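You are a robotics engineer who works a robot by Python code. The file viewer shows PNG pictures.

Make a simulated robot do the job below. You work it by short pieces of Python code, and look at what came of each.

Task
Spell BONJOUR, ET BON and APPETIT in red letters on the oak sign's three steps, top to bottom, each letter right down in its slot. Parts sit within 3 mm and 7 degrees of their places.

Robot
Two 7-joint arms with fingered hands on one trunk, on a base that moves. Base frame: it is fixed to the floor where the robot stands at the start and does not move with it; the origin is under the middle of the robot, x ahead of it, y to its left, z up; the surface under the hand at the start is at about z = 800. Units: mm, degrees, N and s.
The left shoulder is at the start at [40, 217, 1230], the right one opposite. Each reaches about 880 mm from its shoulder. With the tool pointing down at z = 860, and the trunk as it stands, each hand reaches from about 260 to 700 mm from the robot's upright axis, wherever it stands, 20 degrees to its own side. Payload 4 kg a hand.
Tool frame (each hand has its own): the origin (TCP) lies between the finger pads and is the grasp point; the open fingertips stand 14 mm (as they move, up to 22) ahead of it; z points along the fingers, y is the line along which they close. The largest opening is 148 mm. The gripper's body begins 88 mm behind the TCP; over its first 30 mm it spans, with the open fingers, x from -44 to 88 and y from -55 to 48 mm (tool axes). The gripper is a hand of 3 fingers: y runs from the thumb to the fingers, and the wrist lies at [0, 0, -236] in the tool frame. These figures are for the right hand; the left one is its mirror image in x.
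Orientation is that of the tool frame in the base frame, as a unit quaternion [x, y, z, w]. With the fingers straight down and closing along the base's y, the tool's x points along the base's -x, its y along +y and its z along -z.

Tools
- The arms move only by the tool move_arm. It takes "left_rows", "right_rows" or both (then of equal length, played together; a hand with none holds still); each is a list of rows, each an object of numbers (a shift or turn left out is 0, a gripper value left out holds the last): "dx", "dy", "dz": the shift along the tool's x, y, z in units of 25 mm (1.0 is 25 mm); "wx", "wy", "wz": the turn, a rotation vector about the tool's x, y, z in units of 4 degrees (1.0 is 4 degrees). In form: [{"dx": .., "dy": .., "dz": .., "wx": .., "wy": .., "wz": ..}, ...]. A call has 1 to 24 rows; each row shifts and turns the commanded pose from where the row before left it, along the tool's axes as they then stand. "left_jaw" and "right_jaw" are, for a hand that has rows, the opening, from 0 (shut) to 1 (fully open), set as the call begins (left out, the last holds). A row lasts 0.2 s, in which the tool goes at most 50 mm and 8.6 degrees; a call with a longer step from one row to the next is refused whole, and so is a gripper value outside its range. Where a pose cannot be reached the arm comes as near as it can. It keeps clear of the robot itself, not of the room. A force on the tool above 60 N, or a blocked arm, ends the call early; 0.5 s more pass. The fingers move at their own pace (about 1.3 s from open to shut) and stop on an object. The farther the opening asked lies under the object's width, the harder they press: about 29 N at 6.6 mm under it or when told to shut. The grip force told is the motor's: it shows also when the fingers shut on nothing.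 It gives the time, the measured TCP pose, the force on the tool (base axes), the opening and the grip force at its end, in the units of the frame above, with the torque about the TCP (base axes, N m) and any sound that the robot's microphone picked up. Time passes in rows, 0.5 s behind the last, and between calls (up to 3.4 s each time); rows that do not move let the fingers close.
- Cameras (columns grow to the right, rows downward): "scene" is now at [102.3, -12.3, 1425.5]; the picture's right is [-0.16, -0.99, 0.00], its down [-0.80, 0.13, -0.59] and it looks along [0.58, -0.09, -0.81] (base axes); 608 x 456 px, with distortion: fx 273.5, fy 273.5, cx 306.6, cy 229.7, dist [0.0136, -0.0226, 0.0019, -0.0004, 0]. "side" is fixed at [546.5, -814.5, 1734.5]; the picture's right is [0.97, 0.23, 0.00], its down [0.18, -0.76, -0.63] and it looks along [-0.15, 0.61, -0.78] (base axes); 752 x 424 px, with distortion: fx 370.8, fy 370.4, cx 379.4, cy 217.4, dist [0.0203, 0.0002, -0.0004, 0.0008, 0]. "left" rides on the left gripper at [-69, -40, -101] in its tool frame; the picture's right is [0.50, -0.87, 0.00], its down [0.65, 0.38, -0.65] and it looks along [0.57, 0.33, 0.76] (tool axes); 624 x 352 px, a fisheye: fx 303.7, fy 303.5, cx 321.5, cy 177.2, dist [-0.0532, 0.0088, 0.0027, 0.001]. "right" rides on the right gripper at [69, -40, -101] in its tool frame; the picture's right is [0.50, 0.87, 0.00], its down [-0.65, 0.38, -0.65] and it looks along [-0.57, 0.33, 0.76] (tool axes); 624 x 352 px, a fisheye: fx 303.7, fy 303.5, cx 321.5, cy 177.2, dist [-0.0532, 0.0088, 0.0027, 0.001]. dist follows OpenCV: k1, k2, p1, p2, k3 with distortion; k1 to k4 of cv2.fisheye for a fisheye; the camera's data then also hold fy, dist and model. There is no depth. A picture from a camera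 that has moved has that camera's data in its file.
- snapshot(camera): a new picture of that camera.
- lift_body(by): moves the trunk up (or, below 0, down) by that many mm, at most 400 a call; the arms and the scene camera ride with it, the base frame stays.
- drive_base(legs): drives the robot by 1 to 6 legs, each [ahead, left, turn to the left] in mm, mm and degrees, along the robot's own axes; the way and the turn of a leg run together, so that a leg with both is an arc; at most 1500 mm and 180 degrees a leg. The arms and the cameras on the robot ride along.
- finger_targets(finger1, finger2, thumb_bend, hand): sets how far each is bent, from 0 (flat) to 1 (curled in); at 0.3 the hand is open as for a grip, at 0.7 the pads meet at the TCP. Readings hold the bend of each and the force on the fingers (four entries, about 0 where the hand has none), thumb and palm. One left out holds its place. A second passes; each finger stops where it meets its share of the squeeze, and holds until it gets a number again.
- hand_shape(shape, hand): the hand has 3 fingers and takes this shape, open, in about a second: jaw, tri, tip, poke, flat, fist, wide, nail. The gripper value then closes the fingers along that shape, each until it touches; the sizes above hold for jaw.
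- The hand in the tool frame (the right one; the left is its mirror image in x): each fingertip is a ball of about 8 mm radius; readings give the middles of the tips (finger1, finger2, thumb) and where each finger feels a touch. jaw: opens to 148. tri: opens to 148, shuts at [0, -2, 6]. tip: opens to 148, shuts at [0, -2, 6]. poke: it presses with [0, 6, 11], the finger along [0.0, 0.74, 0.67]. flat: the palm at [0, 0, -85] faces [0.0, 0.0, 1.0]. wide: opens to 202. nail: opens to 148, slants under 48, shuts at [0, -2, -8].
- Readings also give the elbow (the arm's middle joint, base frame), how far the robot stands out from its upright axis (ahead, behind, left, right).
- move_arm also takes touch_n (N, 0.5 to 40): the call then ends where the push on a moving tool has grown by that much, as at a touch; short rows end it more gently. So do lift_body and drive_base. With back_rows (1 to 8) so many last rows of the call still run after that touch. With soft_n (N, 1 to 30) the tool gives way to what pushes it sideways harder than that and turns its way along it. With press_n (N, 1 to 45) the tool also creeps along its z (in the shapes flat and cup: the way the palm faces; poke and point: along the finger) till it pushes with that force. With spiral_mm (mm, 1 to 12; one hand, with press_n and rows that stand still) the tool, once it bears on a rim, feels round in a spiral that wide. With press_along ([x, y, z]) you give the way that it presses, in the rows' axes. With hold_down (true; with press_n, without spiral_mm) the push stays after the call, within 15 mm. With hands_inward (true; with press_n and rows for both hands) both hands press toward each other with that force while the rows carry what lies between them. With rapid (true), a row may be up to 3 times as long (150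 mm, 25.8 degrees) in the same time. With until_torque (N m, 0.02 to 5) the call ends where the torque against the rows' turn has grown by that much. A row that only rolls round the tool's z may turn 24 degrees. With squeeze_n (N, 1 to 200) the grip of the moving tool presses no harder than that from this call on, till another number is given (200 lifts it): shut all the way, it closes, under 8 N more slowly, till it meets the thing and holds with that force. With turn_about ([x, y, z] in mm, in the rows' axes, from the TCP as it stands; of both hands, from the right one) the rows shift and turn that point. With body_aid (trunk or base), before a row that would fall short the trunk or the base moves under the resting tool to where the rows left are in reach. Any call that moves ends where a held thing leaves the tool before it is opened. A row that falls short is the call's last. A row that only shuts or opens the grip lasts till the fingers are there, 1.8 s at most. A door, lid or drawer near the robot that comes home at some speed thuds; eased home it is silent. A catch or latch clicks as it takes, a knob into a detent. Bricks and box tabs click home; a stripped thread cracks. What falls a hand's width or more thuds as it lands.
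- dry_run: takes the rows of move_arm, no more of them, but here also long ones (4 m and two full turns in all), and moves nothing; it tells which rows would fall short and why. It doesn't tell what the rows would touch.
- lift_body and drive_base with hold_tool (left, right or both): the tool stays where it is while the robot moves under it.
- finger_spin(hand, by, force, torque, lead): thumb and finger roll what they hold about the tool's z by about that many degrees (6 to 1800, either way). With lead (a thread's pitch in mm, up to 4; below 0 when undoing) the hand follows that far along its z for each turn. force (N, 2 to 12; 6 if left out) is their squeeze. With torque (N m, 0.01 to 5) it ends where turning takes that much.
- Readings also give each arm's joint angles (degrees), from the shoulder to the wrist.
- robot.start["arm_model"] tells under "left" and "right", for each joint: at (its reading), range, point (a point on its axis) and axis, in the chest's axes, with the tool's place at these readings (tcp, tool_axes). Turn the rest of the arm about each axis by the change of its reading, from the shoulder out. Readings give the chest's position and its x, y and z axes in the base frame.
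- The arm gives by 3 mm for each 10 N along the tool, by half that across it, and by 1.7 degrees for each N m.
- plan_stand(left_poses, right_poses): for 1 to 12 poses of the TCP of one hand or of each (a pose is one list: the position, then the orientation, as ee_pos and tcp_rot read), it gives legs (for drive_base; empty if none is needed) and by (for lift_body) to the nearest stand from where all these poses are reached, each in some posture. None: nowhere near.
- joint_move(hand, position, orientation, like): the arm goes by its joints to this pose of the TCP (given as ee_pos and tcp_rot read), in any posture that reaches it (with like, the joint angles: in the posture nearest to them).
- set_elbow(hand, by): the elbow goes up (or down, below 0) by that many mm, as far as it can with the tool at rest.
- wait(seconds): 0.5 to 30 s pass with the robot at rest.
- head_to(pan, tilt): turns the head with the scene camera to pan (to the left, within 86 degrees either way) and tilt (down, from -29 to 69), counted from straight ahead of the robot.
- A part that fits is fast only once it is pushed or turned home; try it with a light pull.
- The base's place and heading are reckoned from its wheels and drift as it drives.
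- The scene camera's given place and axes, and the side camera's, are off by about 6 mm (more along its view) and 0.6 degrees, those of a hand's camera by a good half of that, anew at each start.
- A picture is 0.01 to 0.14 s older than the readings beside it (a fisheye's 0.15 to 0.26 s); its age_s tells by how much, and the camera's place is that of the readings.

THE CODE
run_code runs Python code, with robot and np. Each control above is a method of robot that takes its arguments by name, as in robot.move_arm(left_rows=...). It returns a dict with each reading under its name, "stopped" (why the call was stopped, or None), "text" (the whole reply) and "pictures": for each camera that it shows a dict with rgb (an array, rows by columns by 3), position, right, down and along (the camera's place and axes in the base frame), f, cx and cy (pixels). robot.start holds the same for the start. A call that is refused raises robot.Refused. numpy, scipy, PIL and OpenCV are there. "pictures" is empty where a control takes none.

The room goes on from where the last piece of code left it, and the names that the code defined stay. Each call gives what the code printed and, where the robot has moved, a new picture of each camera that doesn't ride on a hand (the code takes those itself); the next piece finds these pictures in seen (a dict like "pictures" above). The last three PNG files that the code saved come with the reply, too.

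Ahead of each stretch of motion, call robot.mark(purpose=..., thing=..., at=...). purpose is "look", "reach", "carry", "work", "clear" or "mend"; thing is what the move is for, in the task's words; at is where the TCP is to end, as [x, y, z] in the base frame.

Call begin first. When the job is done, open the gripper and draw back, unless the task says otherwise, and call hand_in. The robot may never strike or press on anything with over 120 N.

Request:
begin()

```text
The code runs in /workdir/runs/start0.
t: 0.0
left_ee_pos: [490.7, 179.6, 1061.0]
left_tcp_rot: [0.0, 1.0, 0.0, 0.001]
left_wrist_force: [-0.1, -0.4, 0.2]
left_torque: [0.03, -0.02, 0.03]
left_finger_gap: 148.0
left_gripper_force: 0.1
left_shape: jaw
left_bend: [0.3, 0.3, 0.3]
left_finger forces: [0.0, 0.1, 0.0, 0.0, 0.0, 0.0]
left_fingertips: [[-70.7, 41.2, 6.4], [70.9, 41.4, 6.4], [0.1, -82.5, 5.7]]
left_joint angles: [97.7, 38.2, -88.1, 103.3, -121.8, 116.7, -63.6]
left_elbow: [341.1, 417.0, 1270.2]
right_ee_pos: [405.9, -198.4, 1120.4]
right_tcp_rot: [0.0, 1.0, 0.0, -0.002]
right_wrist_force: [-0.7, -0.6, -0.7]
right_torque: [-0.03, -0.01, -0.02]
right_finger_gap: 147.8
right_gripper_force: 0.1
right_shape: jaw
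right_bend: [0.3, 0.3, 0.3]
right_finger forces: [0.0, 0.0, 0.0, 0.0, 0.1, 0.0]
right_fingertips: [[70.7, 41.1, 5.7], [-71.7, 40.8, 6.4], [0.0, -82.5, 5.8]]
right_joint angles: [97.4, 44.5, -73.7, 119.6, -124.2, 134.0, 118.3]
right_elbow: [318.6, -452.7, 1277.7]
trunk travel left (down, up): [-400.0, 106.0]
robot x, y, heading: [-1.0, -2.6, -0.2]
stands out: [585.0, 276.0, 484.0, 523.0]
chest position: [4.8, -0.7, 1228.3]
chest axes: [[1.0, 0.0, -0.0046], [0.0, 1.0, 0.0002], [0.0046, -0.0002, 1.0]]
head pan, tilt: [-9.0, 53.9]
at 0 s; pictures: scene, side
```

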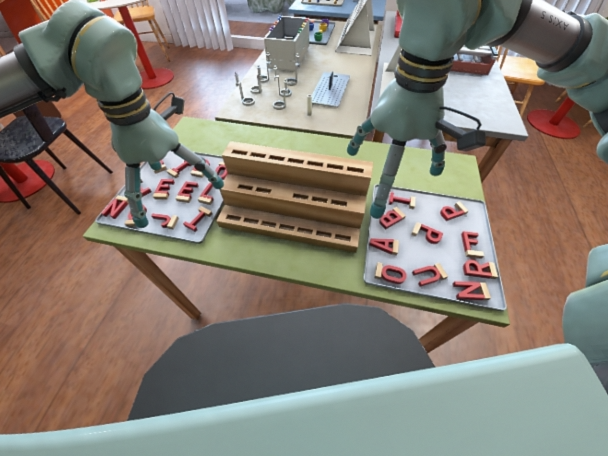

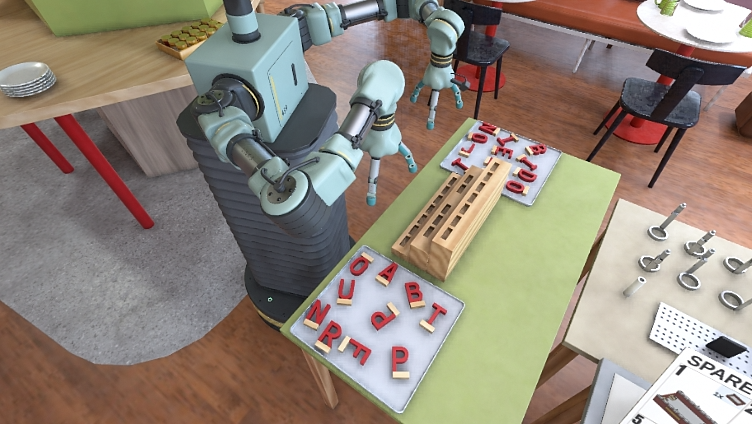

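```python
import numpy as np, cv2, os
from PIL import Image
print(os.getcwd())
print(robot.start.keys())
P={}
for c in ['scene','side','left','right']:
    r=robot.snapshot(camera=c)
    print(r['text'])
    p=r['pictures'][c]
    P[c]=p
    print(c,{k:v for k,v in p.items() if k!='rgb'})
def save(name,rgb,s=2,crop=None):
    im=Image.fromarray(rgb)
    if crop: im=im.crop(crop)
    im=im.resize((int(im.width*s),int(im.height*s)),Image.LANCZOS)
    im.save(name)
save('a.png',P['scene']['rgb'],3,(70,110,530,340))
save('b.png',P['left']['rgb'],2)
save('c.png',P['right']['rgb'],2)
print(robot.start['arm_model'])
```

```text
/workdir/runs/start0
dict_keys(['stopped', 'text', 't', 'left_ee_pos', 'left_tcp_rot', 'left_wrist_force', 'left_torque', 'left_finger_gap', 'left_gripper_force', 'left_shape', 'left_bend', 'left_finger forces', 'left_fingertips', 'left_joint angles', 'left_elbow', 'right_ee_pos', 'right_tcp_rot', 'right_wrist_force', 'right_torque', 'right_finger_gap', 'right_gripper_force', 'right_shape', 'right_bend', 'right_finger forces', 'right_fingertips', 'right_joint angles', 'right_elbow', 'trunk travel left (down, up)', 'robot x, y, heading', 'stands out', 'chest position', 'chest axes', 'head pan, tilt', 'pictures', 'arm_model'])
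taken
scene {'position': array([ 102.3,  -12.3, 1425.5]), 'right': array([-1.565e-01, -9.877e-01,  6.000e-04]), 'down': array([-0.8004,  0.1265, -0.586 ]), 'along': array([ 0.5787, -0.0922, -0.8103]), 'f': 273.5, 'cx': 306.6, 'cy': 229.7, 'fy': 273.5, 'dist': array([ 0.0136, -0.0226,  0.0019, -0.0004,  0.    ]), 'model': 'radial', 'age_s': 0.067}
taken
side {'position': array([ 546.5, -814.5, 1734.5]), 'right': array([0.9724, 0.2332, 0.    ]), 'down': array([ 0.1813, -0.7558, -0.6292]), 'along': array([-0.1468,  0.6119, -0.7772]), 'f': 370.8, 'cx': 379.4, 'cy': 217.4, 'fy': 370.4, 'dist': array([ 0.0203,  0.0002, -0.0004,  0.0008,  0.    ]), 'model': 'radial', 'age_s': 0.093}
taken
left {'position': array([ 558.3,  139.5, 1160.1]), 'right': array([-0.4998, -0.8661,  0.0009]), 'down': array([-0.6545,  0.3783,  0.6547]), 'along': array([-0.5674,  0.3266, -0.7558]), 'f': 303.7, 'cx': 321.5, 'cy': 177.2, 'fy': 303.5, 'dist': array([-0.0532,  0.0088,  0.0027,  0.001 ]), 'model': 'fisheye', 'age_s': 0.242}
taken
right {'position': array([ 338.2, -239.2, 1220. ]), 'right': array([-5.00e-01,  8.66e-01,  7.00e-04]), 'down': array([0.6563, 0.3783, 0.6527]), 'along': array([ 0.565 ,  0.3269, -0.7576]), 'f': 303.7, 'cx': 321.5, 'cy': 177.2, 'fy': 303.5, 'dist': array([-0.0532,  0.0088,  0.0027,  0.001 ]), 'model': 'fisheye', 'age_s': 0.203}
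{'left': {'at': [97.66, 38.17, -88.1, 103.26, -121.85, 116.69, -63.55], 'range': [[-66.0, 170.0], [-23.0, 147.0], [-147.0, 147.0], [2.0, 144.0], [-164.0, 164.0], [-164.0, 164.0], [-172.0, 172.0]], 'point': [[34.4, 146.6, 1.0], [34.4, 216.8, 1.0], [119.7, 284.5, 12.8], [337.0, 418.9, 44.0], [400.7, 351.0, 56.0], [478.6, 179.7, 73.0], [479.0, 179.7, 18.0]], 'axis': [[0.0, -1.0, 0.0002], [-0.1377, 0.0002, 0.9905], [-0.7786, -0.6181, -0.1082], [0.158, -0.0263, -0.9871], [-0.4125, 0.9065, -0.0902], [0.3815, 0.7754, 0.5033], [-0.0083, 0.0001, 1.0]], 'slides': [False, False, False, False, False, False, False], 'tcp': [480.5, 179.7, -162.6], 'tool_axes': [[-1.0, 0.0, -0.0083], [0.0, 1.0, -0.0001], [0.0083, -0.0001, -1.0]]}, 'right': {'at': [97.41, 44.5, -73.7, 119.61, -124.21, 134.04, 118.29], 'range': [[-66.0, 170.0], [-23.0, 147.0], [-147.0, 147.0], [2.0, 144.0], [-164.0, 164.0], [-164.0, 164.0], [-172.0, 172.0]], 'point': [[34.4, -146.2, 1.0], [34.4, -216.4, 1.0], [111.8, -293.2, 11.5], [311.5, -451.8, 46.9], [356.9, -376.2, 79.1], [394.2, -198.4, 130.6], [394.7, -198.4, 75.6]], 'axis': [[0.0, -1.0, 0.0002], [0.1335, -0.0002, -0.9911], [0.7069, -0.7009, 0.0953], [-0.3231, -0.2, 0.925], [0.1978, 0.9415, 0.2727], [-0.4065, 0.7625, -0.5034], [0.008, 0.0001, -1.0]], 'slides': [False, False, False, False, False, False, False], 'tcp': [396.1, -198.4, -105.1], 'tool_axes': [[-1.0, -0.0003, -0.008], [-0.0003, 1.0, 0.0001], [0.008, 0.0001, -1.0]]}}
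at 0 s; pictures: a.png, b.png, c.png
```

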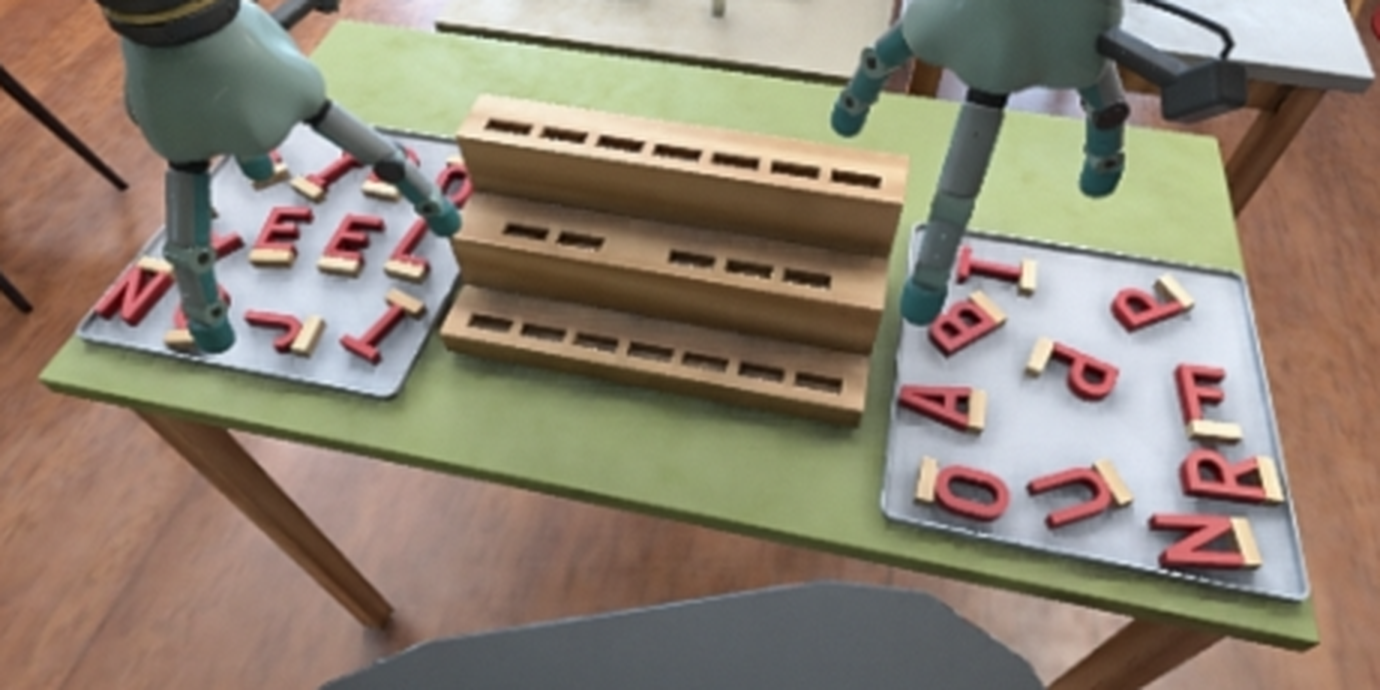

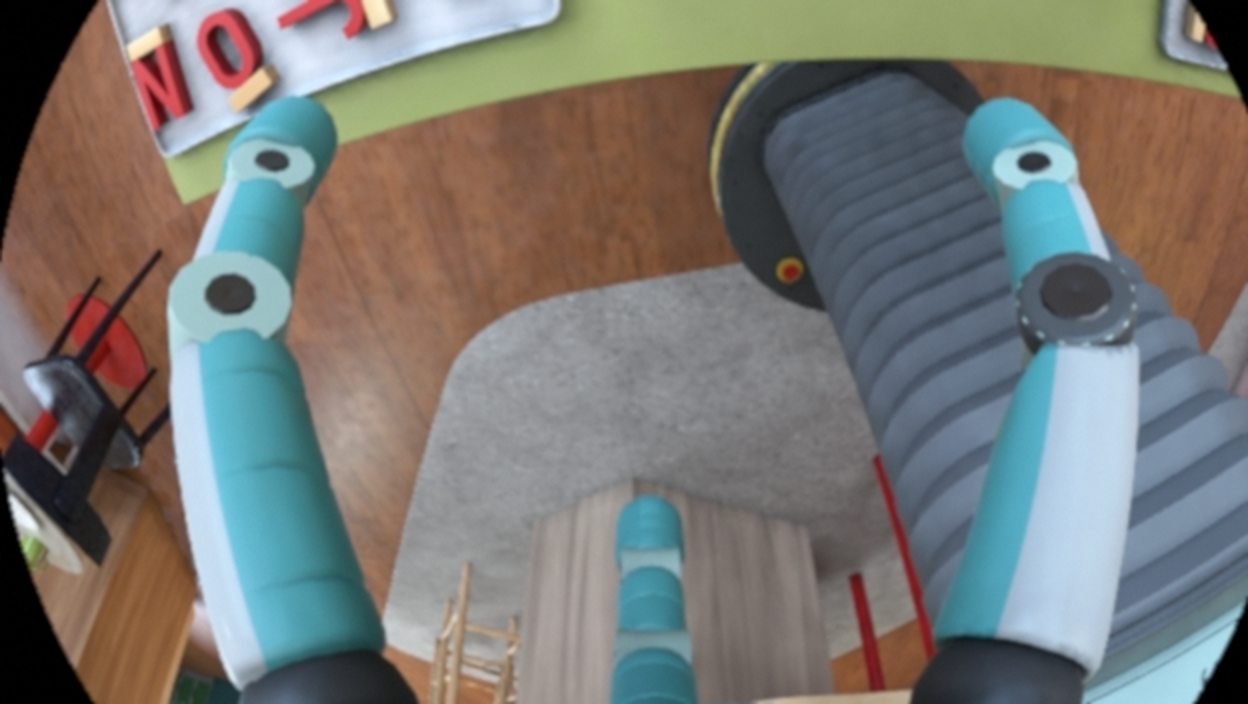

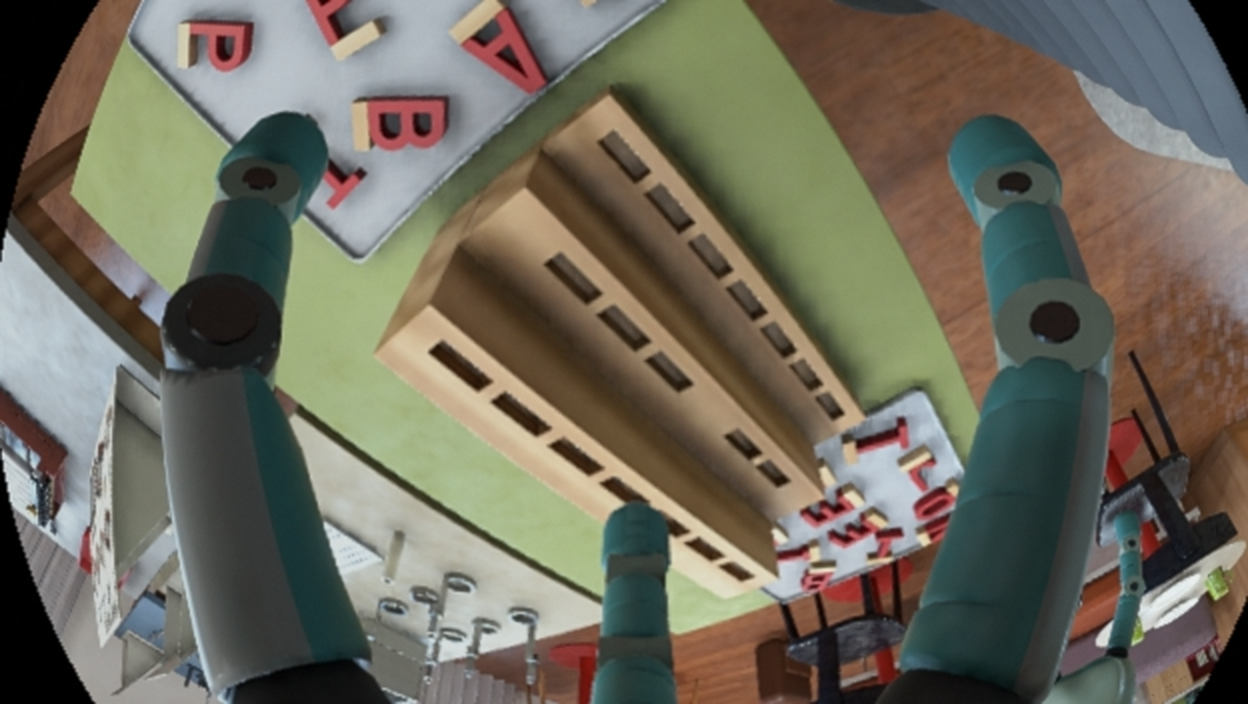

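```python
from scipy.spatial.transform import Rotation as Rot
from scipy.optimize import least_squares
def proj(p,X):
    X=np.asarray(X,float); sh=X.shape[:-1]; X=X.reshape(-1,3)-p['position']
    x=X@p['right']; y=X@p['down']; z=X@p['along']
    d=p['dist']
    if p['model']=='fisheye':
        r=np.hypot(x,y)+1e-12; th=np.arctan2(r,z)
        td=th*(1+d[0]*th**2+d[1]*th**4+d[2]*th**6+d[3]*th**8)
        u=td*x/r; v=td*y/r
    else:
        a=x/z;b=y/z;r2=a*a+b*b
        k=1+d[0]*r2+d[1]*r2**2+d[4]*r2**3
        u=a*k+2*d[2]*a*b+d[3]*(r2+2*a*a); v=b*k+d[2]*(r2+2*b*b)+2*d[3]*a*b
    return np.stack([p['f']*u+p['cx'],p['fy']*v+p['cy']],-1).reshape(sh+(2,))
def ray(p,uv):
    uv=np.asarray(uv,float).reshape(-1,2)
    K=np.array([[p['f'],0,p['cx']],[0,p['fy'],p['cy']],[0,0,1]])
    if p['model']=='fisheye':
        u=(uv[:,0]-p['cx'])/p['f']; v=(uv[:,1]-p['cy'])/p['fy']; td=np.hypot(u,v)+1e-12; th=td.copy(); d=p['dist']
        for i in range(20):
            f=th*(1+d[0]*th**2+d[1]*th**4+d[2]*th**6+d[3]*th**8)-td
            th-=f/(1+3*d[0]*th**2+5*d[1]*th**4+7*d[2]*th**6+9*d[3]*th**8)
        c=np.stack([np.sin(th)*u/td,np.sin(th)*v/td,np.cos(th)],-1)
    else:
        n=cv2.undistortPoints(uv.reshape(-1,1,2),K,np.array(p['dist'])).reshape(-1,2)
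        c=np.c_[n,np.ones(len(n))]
    D=c@np.array([p['right'],p['down'],p['along']])
    return D/np.linalg.norm(D,axis=1,keepdims=True)
def onz(p,uv,z):
    D=ray(p,uv); t=(z-p['position'][2])/D[:,2]
    return p['position']+D*t[:,None]
def tri(obs):
    A=np.zeros((3,3));b=np.zeros(3)
    for p,uv in obs:
        d=ray(p,uv)[0]; M=np.eye(3)-np.outer(d,d); A+=M; b+=M@p['position']
    X=np.linalg.solve(A,b)
    return X,[float(np.linalg.norm(np.cross(X-p['position'],ray(p,uv)[0]))) for p,uv in obs]
def ortho(p,z,x0,x1,y0,y1,s=2,grid=50):
    # up = +x, left=+y
    xs=x1-(np.arange(int((x1-x0)*s))+.5)/s; ys=y1-(np.arange(int((y1-y0)*s))+.5)/s
    Xg,Yg=np.meshgrid(xs,ys,indexing='ij')
    uv=proj(p,np.stack([Xg,Yg,np.full_like(Xg,z)],-1)).astype(np.float32)
    im=cv2.remap(p['rgb'],uv[...,0],uv[...,1],cv2.INTER_CUBIC)
    if grid:
        for x in range(int(np.ceil(x0/grid)*grid),int(x1)+1,grid):
            r=int((x1-x)*s); cv2.line(im,(0,r),(12,r),(0,0,255),1); cv2.putText(im,str(x),(14,r+4),0,0.45,(0,0,255),1)
            for y in range(int(np.ceil(y0/grid)*grid),int(y1)+1,grid):
                cv2.drawMarker(im,(int((y1-y)*s),r),(0,0,255),0,6,1)
        for y in range(int(np.ceil(y0/grid)*grid),int(y1)+1,grid):
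            c=int((y1-y)*s); cv2.line(im,(c,0),(c,12),(0,0,255),1); cv2.putText(im,str(y),(c-14,26),0,0.45,(0,0,255),1)
    return im
def sv(n,im): Image.fromarray(im).save(n)
sv('a.png',ortho(P['scene'],810,250,800,-560,560,1.4))
sv('b.png',ortho(P['side'],810,250,800,-560,560,1.4))
save('c.png',P['side']['rgb'],4,(270,105,630,424))
```

```text
at 0 s; pictures: a.png, b.png, c.png
```

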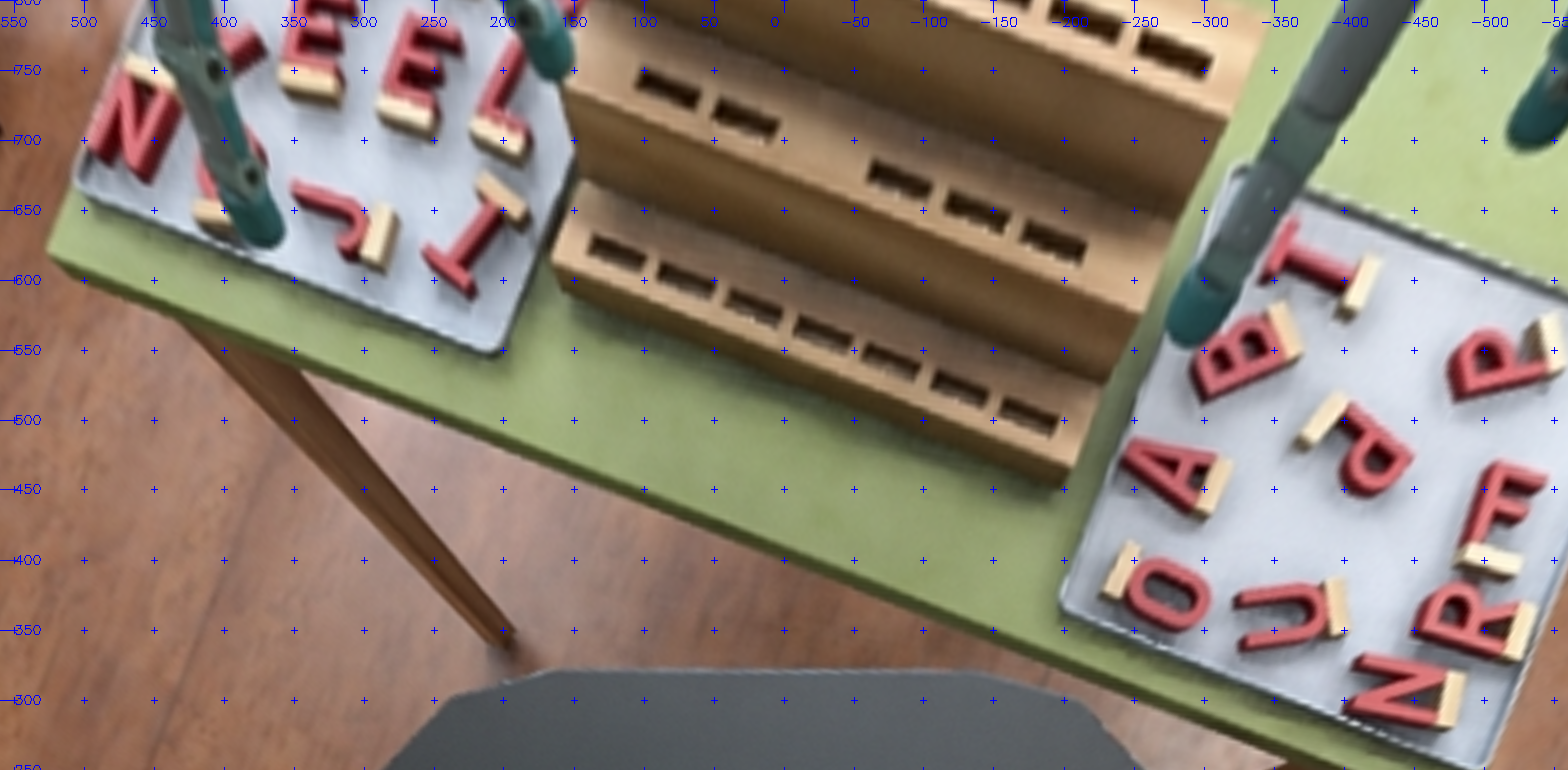

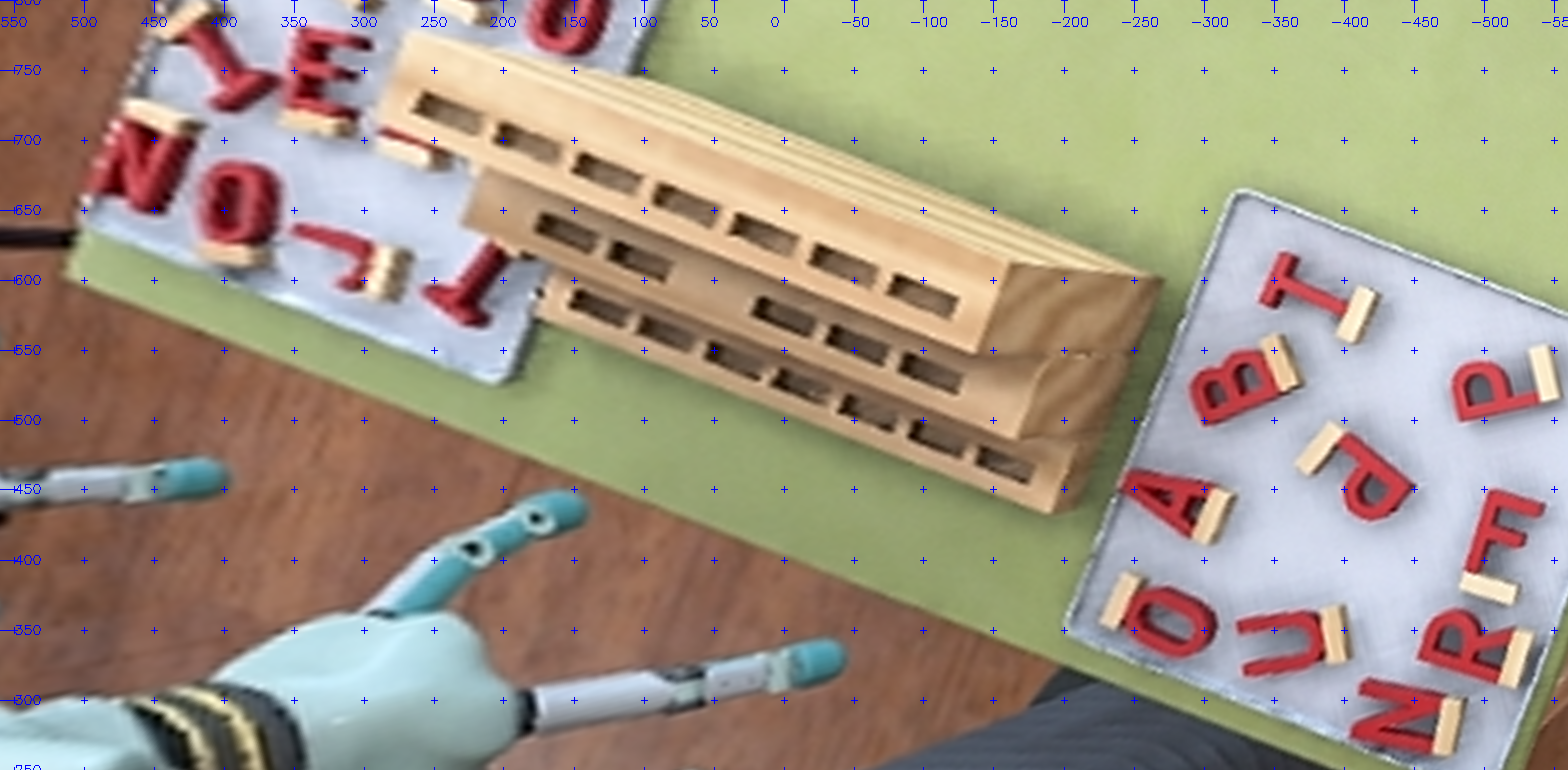

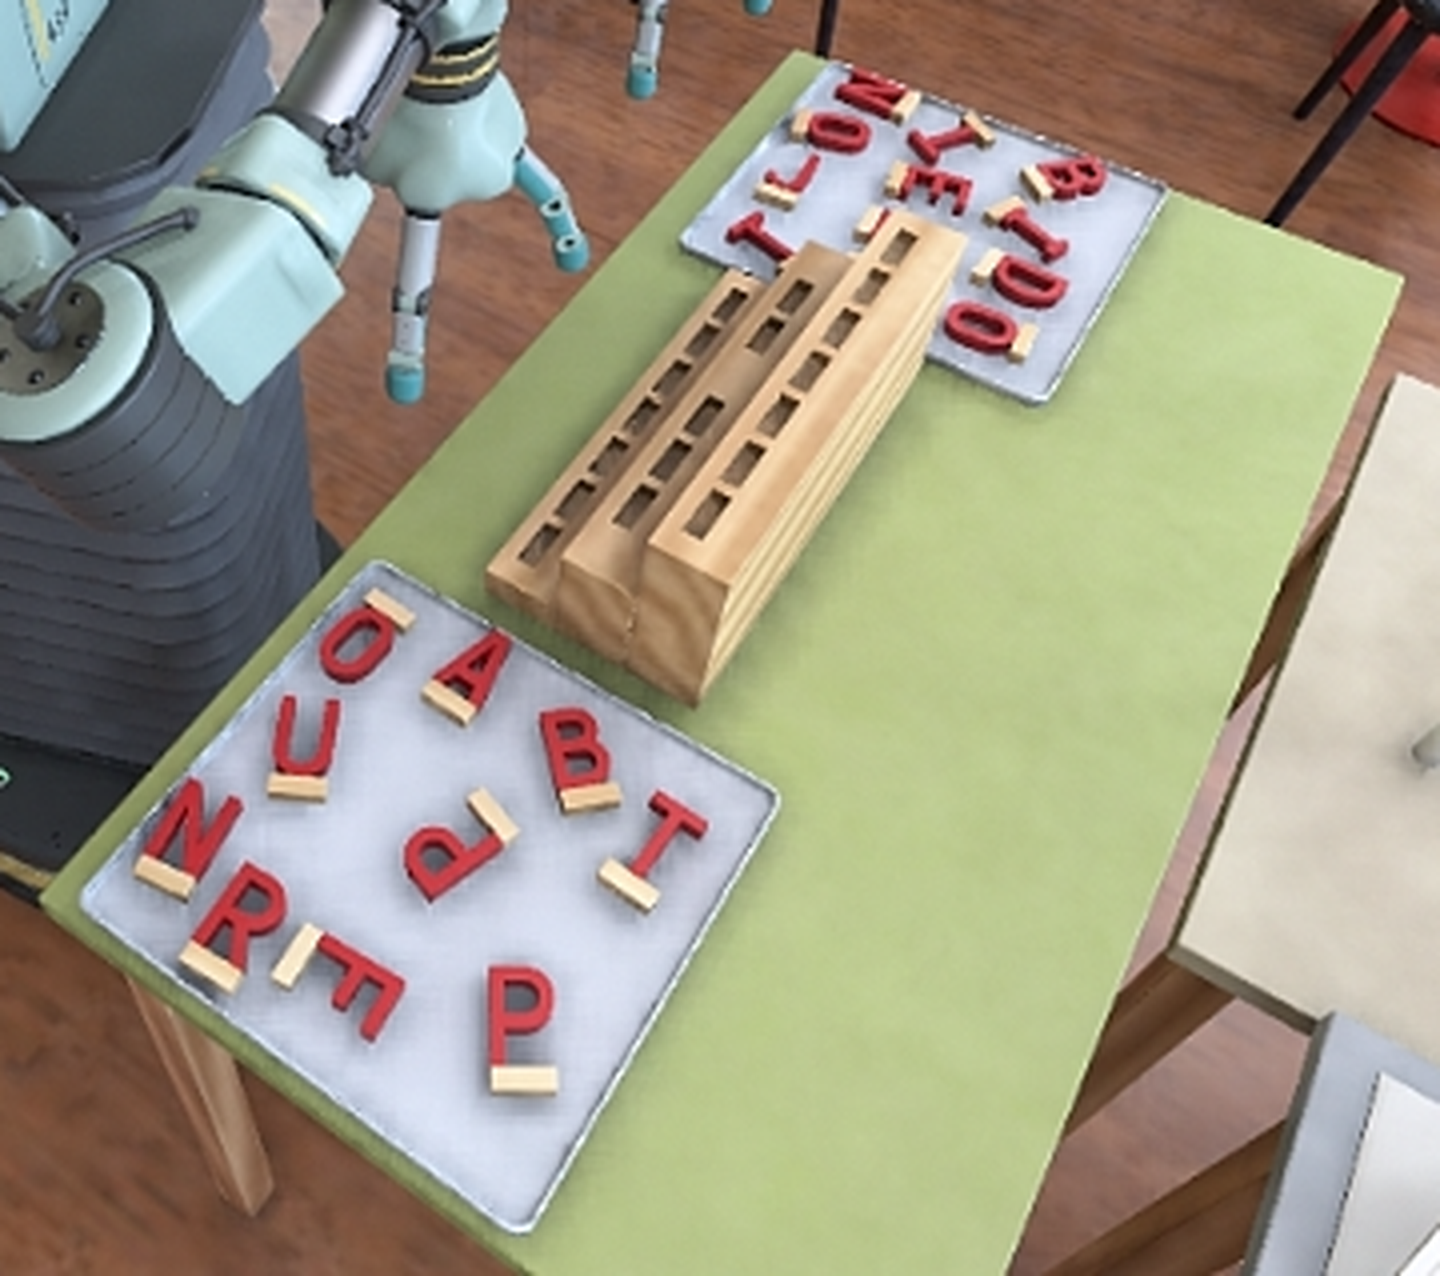

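```python
import time
def snap(c,n=1):
    acc=None
    for i in range(n):
        p=robot.snapshot(camera=c)['pictures'][c]
        acc=p['rgb'].astype(float) if acc is None else acc+p['rgb']
    p=dict(p); p['rgb']=np.clip(acc/n+.5,0,255).astype(np.uint8); return p
t0=time.time()
P0={c:snap(c,4) for c in ['scene','side','left','right']}
print(time.time()-t0)
def zoom(p,box,s,step=10,pts=None,lines=None):
    rgb=p['rgb'] if isinstance(p,dict) else p
    x0,y0,x1,y1=box
    # pixel centres: u -> (u-x0+.5)*s
    im=np.array(Image.fromarray(rgb).crop(box).resize((int((x1-x0)*s),int((y1-y0)*s)),Image.BICUBIC))
    if step:
        for u in range((x0//step+1)*step,x1,step):
            c=int((u-x0+.5)*s); cv2.line(im,(c,0),(c,8),(0,0,255),1); cv2.putText(im,str(u),(c-12,20),0,0.38,(0,0,255),1)
        for v in range((y0//step+1)*step,y1,step):
            r=int((v-y0+.5)*s); cv2.line(im,(0,r),(8,r),(0,0,255),1); cv2.putText(im,str(v),(10,r+4),0,0.38,(0,0,255),1)
    f=lambda q:(np.asarray(q)-[x0-.5,y0-.5])*s-.5
    if pts is not None:
        for q in pts: cv2.drawMarker(im,tuple(int(round(a)) for a in f(q)),(0,255,255),0,9,1)
    if lines is not None:
        for L in lines: cv2.polylines(im,[np.round(f(L)*16).astype(np.int32)],False,(0,255,255),1,cv2.LINE_AA,4)
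    return im
sv('a.png',zoom(P0['scene'],(205,130,385,260),8))
sv('b.png',zoom(P0['side'],(380,150,520,290),8))
sv('c.png',zoom(P0['right'],(180,35,450,305),5))
```

```text
17.03071618080139
at 0 s; pictures: a.png, b.png, c.png
```

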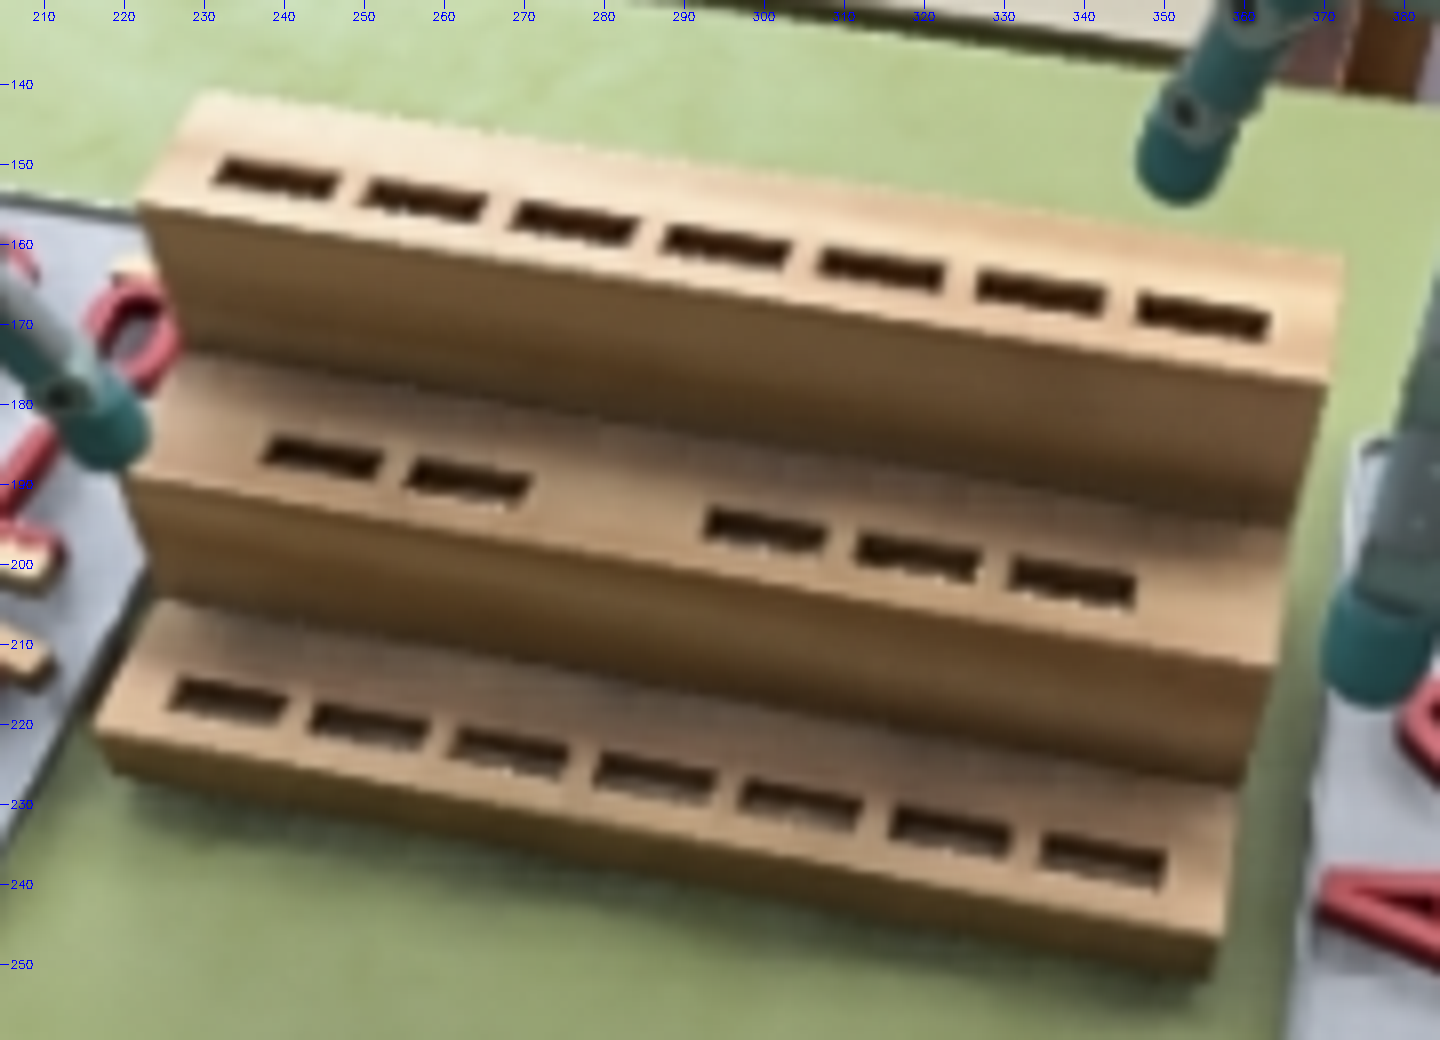

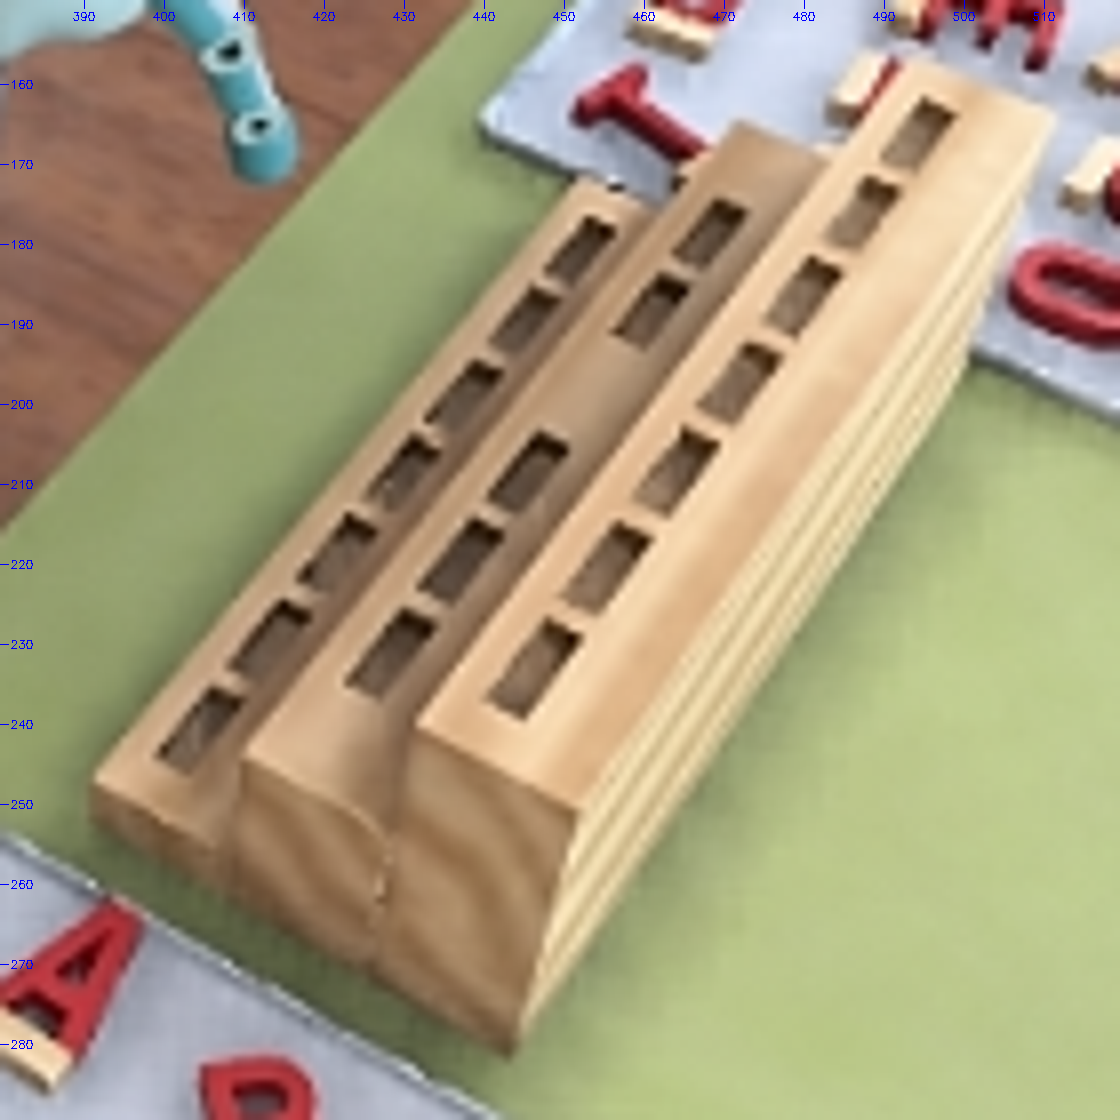

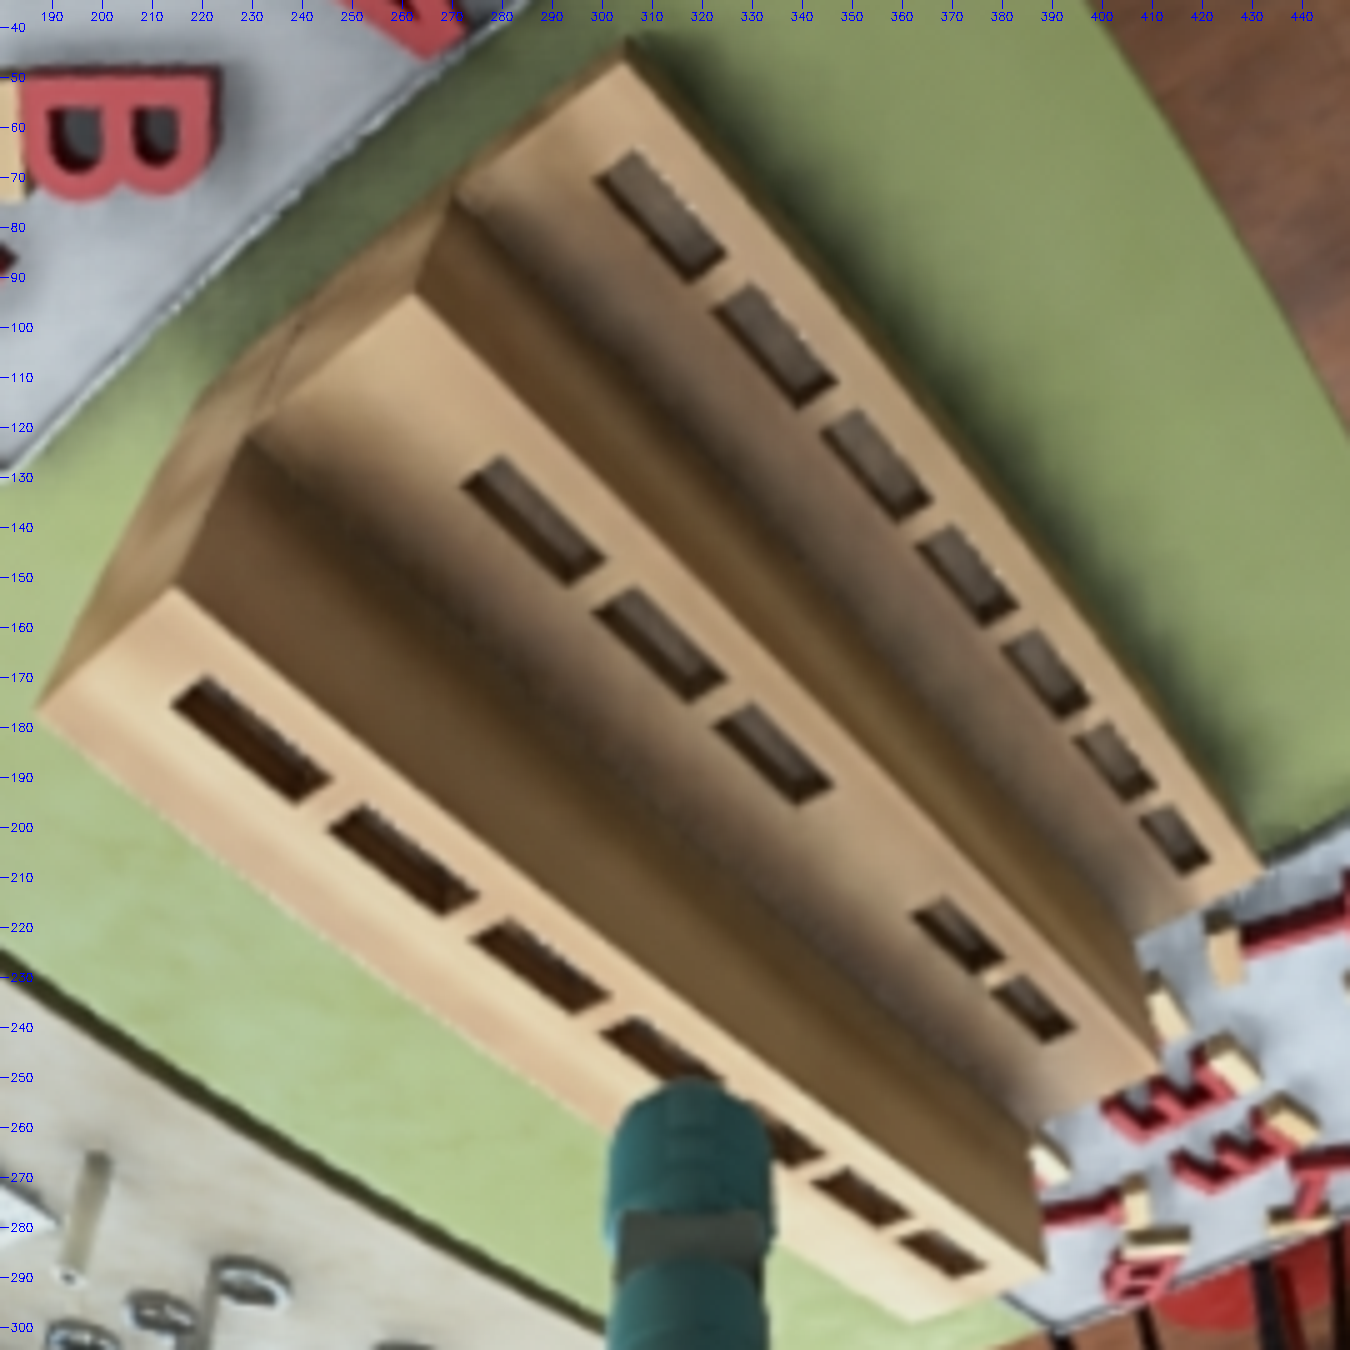

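```python
def Z(box,s): return lambda X,Y:(box[0]+(X+.5)/s-.5,box[1]+(Y+.5)/s-.5)
zs=Z((205,130),8); zd=Z((380,150),8); zr=Z((180,35),5)
# keys: ('c',step(0 bottom),side(-1 left,+1 right),back(0/1)), ('g',side,depthsteps), ('s',step,idx pos), ('k',step,pos,sa,sb)
pos7=[-3,-2,-1,0,1,2,3]; pos5=[-2.5,-1.5,.5,1.5,2.5]
O={'scene':[],'side':[],'right':[]}
def add(c,z,key,*q): O[c].append((key,z(*q)))
for k,q in [(('c',2,-1,0),(137,200)),(('c',2,-1,1),(203,90)),(('c',2,1,1),(1346,258)),(('c',2,1,0),(1327,385)),(('c',1,1,0),(1279,667)),(('c',1,1,1),(1288,527)),(('c',0,-1,0),(93,727)),(('c',0,1,0),(1224,936)),(('c',0,1,1),(1243,787)),(('c',0,-1,1),(160,597)),(('g',1,0),(1210,982)),(('g',-1,0),(113,772))]: add('scene',zs,k,*q)
for st,ps,qs in [(2,pos7,[(277,178),(423,200),(574,223),(726,247),(881,270),(1040,294),(1203,318)]),(1,pos5,[(323,458),(468,481),(766,530),(918,557),(1072,582)]),(0,pos7,[(229,700),(369,726),(510,752),(654,778),(800,805),(951,833),(1103,861)])]:
    for a,q in zip(ps,qs): add('scene',zs,('s',st,a),*q)
for k,q in [(('c',2,1,0),(416,721)),(('c',2,1,1),(581,808)),(('c',2,-1,1),(1056,115)),(('c',2,-1,0),(905,56)),(('g',1,3),(513,1058)),(('c',1,1,0),(243,757)),(('c',1,-1,0),(737,121)),(('c',0,1,0),(92,779)),(('c',0,-1,0),(580,178))]: add('side',zd,k,*q)
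for st,ps,qs in [(2,pos7,[(534,668),(606,567),(677,472),(741,382),(804,297),(863,214),(919,136)]),(1,pos5,[(390,654),(461,561),(527,473),(650,311),(710,235)]),(0,pos7,[(200,729),(270,641),(337,555),(402,474),(464,396),(524,322),(580,251)])]:
    for a,q in zip(ps[::-1],qs): add('side',zd,('s',st,a),*q)
for k,q in [(('c',0,1,0),(625,60)),(('c',0,1,1),(455,192)),(('c',0,-1,0),(1266,872)),(('c',0,-1,1),(1136,938)),(('c',1,1,0),(414,292)),(('c',1,1,1),(245,425)),(('c',1,-1,0),(1163,1065)),(('c',2,1,0),(175,586)),(('c',2,1,1),(35,712)),(('c',2,-1,0),(1047,1272)),(('c',2,-1,1),(912,1322)),
  (('k',0,3,1,-1),(633,150)),(('k',0,3,1,1),(594,180)),(('k',0,3,-1,1),(689,284)),(('k',0,3,-1,-1),(727,253)),(('k',2,3,1,-1),(207,676)),(('k',2,3,1,1),(170,705)),(('k',2,3,-1,1),(296,805)),(('k',2,3,-1,-1),(332,778)),(('k',1,2.5,1,-1),(499,455)),(('k',1,2.5,1,1),(460,484)),(('k',1,2.5,-1,1),(568,587)),(('k',1,2.5,-1,-1),(607,558))]: add('right',zr,k,*q)
for st,ps,qs in [(0,pos7,[(660,216),(775,346),(876,465),(967,576),(1046,674),(1116,762),(1176,841)]),(1,pos5,[(533,520),(659,645),(774,754),(957,936),(1033,1009)]),(2,pos7,[(251,740),(404,860),(541,967),None,None,(862,1198),(942,1254)])]:
    for a,q in zip(ps[::-1],qs):
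        if q: add('right',zr,('s',st,a),*q)
names=['x0','y0','yaw','L','D','z0','h1','dh','sb','pitch','sw','sd']
def signpt(S,a,b,z):
    t=np.radians(S['yaw']); B=np.array([np.cos(t),np.sin(t),0]); A=np.array([np.sin(t),-np.cos(t),0])
    return np.array([S['x0'],S['y0'],z])+a*A+b*B
def keypt(S,k):
    if k[0]=='c': return signpt(S,k[2]*S['L']/2,(k[1]+k[3])*S['D'],S['z0']+S['h1']+k[1]*S['dh'])
    if k[0]=='g': return signpt(S,k[1]*S['L']/2,k[2]*S['D'],S['z0'])
    if k[0]=='s': return signpt(S,k[2]*S['pitch'],k[1]*S['D']+S['sb'],S['z0']+S['h1']+k[1]*S['dh'])
    if k[0]=='k': return signpt(S,k[2]*S['pitch']+k[3]*S['sw']/2,k[1]*S['D']+S['sb']+k[4]*S['sd']/2,S['z0']+S['h1']+k[1]*S['dh'])
def corr(p,d):
    # d: shift (cam axes), rotvec deg (cam axes)
    q=dict(p); M=np.array([p['right'],p['down'],p['along']]).T
    U,_,Vt=np.linalg.svd(M); M=U@Vt
    q['position']=p['position']+M@d[:3]
    M2=M@Rot.from_rotvec(np.radians(d[3:6])).as_matrix()
    q['right'],q['down'],q['along']=M2.T
    return q
cams=['scene','side','right']; sig={'scene':[4,4,7,.4,.4,.4],'side':[4,4,7,.4,.4,.4],'right':[2,2,3.5,.22,.22,.22]}
def res(x):
    S=dict(zip(names,x[:12])); r=[]
    for i,c in enumerate(cams):
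        d=x[12+6*i:18+6*i]; q=corr(P0[c],d)
        r+=list(((proj(q,[keypt(S,k) for k,_ in O[c]])-np.array([u for _,u in O[c]]))/0.3).ravel())
        r+=list(d/sig[c])
    return np.array(r)
x=np.r_[[520,-20,-20,380,55,800,25,50,20,50,42,16],np.zeros(18)]
f=least_squares(res,x,loss='soft_l1')
S=dict(zip(names,f.x[:12])); print({k:round(v,2) for k,v in S.items()})
print(f.x[12:].reshape(3,6).round(2)); print(np.std(f.fun))
cov=np.linalg.inv(f.jac.T@f.jac); print(np.sqrt(np.diag(cov))[:12].round(2))
CD={c:f.x[12+6*i:18+6*i] for i,c in enumerate(cams)}
C0={c:corr(P0[c],CD[c]) for c in cams}
sv('a.png',ortho(C0['scene'],S['z0']+14,220,700,-650,-180,2.6))
sv('b.png',ortho(C0['side'],S['z0']+14,220,700,-650,-180,2.6))
sv('c.png',ortho(C0['right'],S['z0']+14,380,700,-600,-200,3.2))
```

```text
{'x0': np.float64(516.41), 'y0': np.float64(-23.54), 'yaw': np.float64(-21.64), 'L': np.float64(385.16), 'D': np.float64(59.3), 'z0': np.float64(809.97), 'h1': np.float64(26.36), 'dh': np.float64(64.6), 'sb': np.float64(21.07), 'pitch': np.float64(50.52), 'sw': np.float64(40.21), 'sd': np.float64(13.75)}
[[ 3.8   0.32 -4.66 -0.25  0.08  0.02]
 [-1.08  1.17  0.19  0.17  0.62  0.25]
 [ 0.52  0.74  2.3  -0.07 -0.01 -0.27]]
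0.7358316030512068
[3.44 3.22 0.21 3.31 0.52 5.23 1.12 0.6  0.26 0.44 0.46 0.34]
at 0 s; pictures: a.png, b.png, c.png
```

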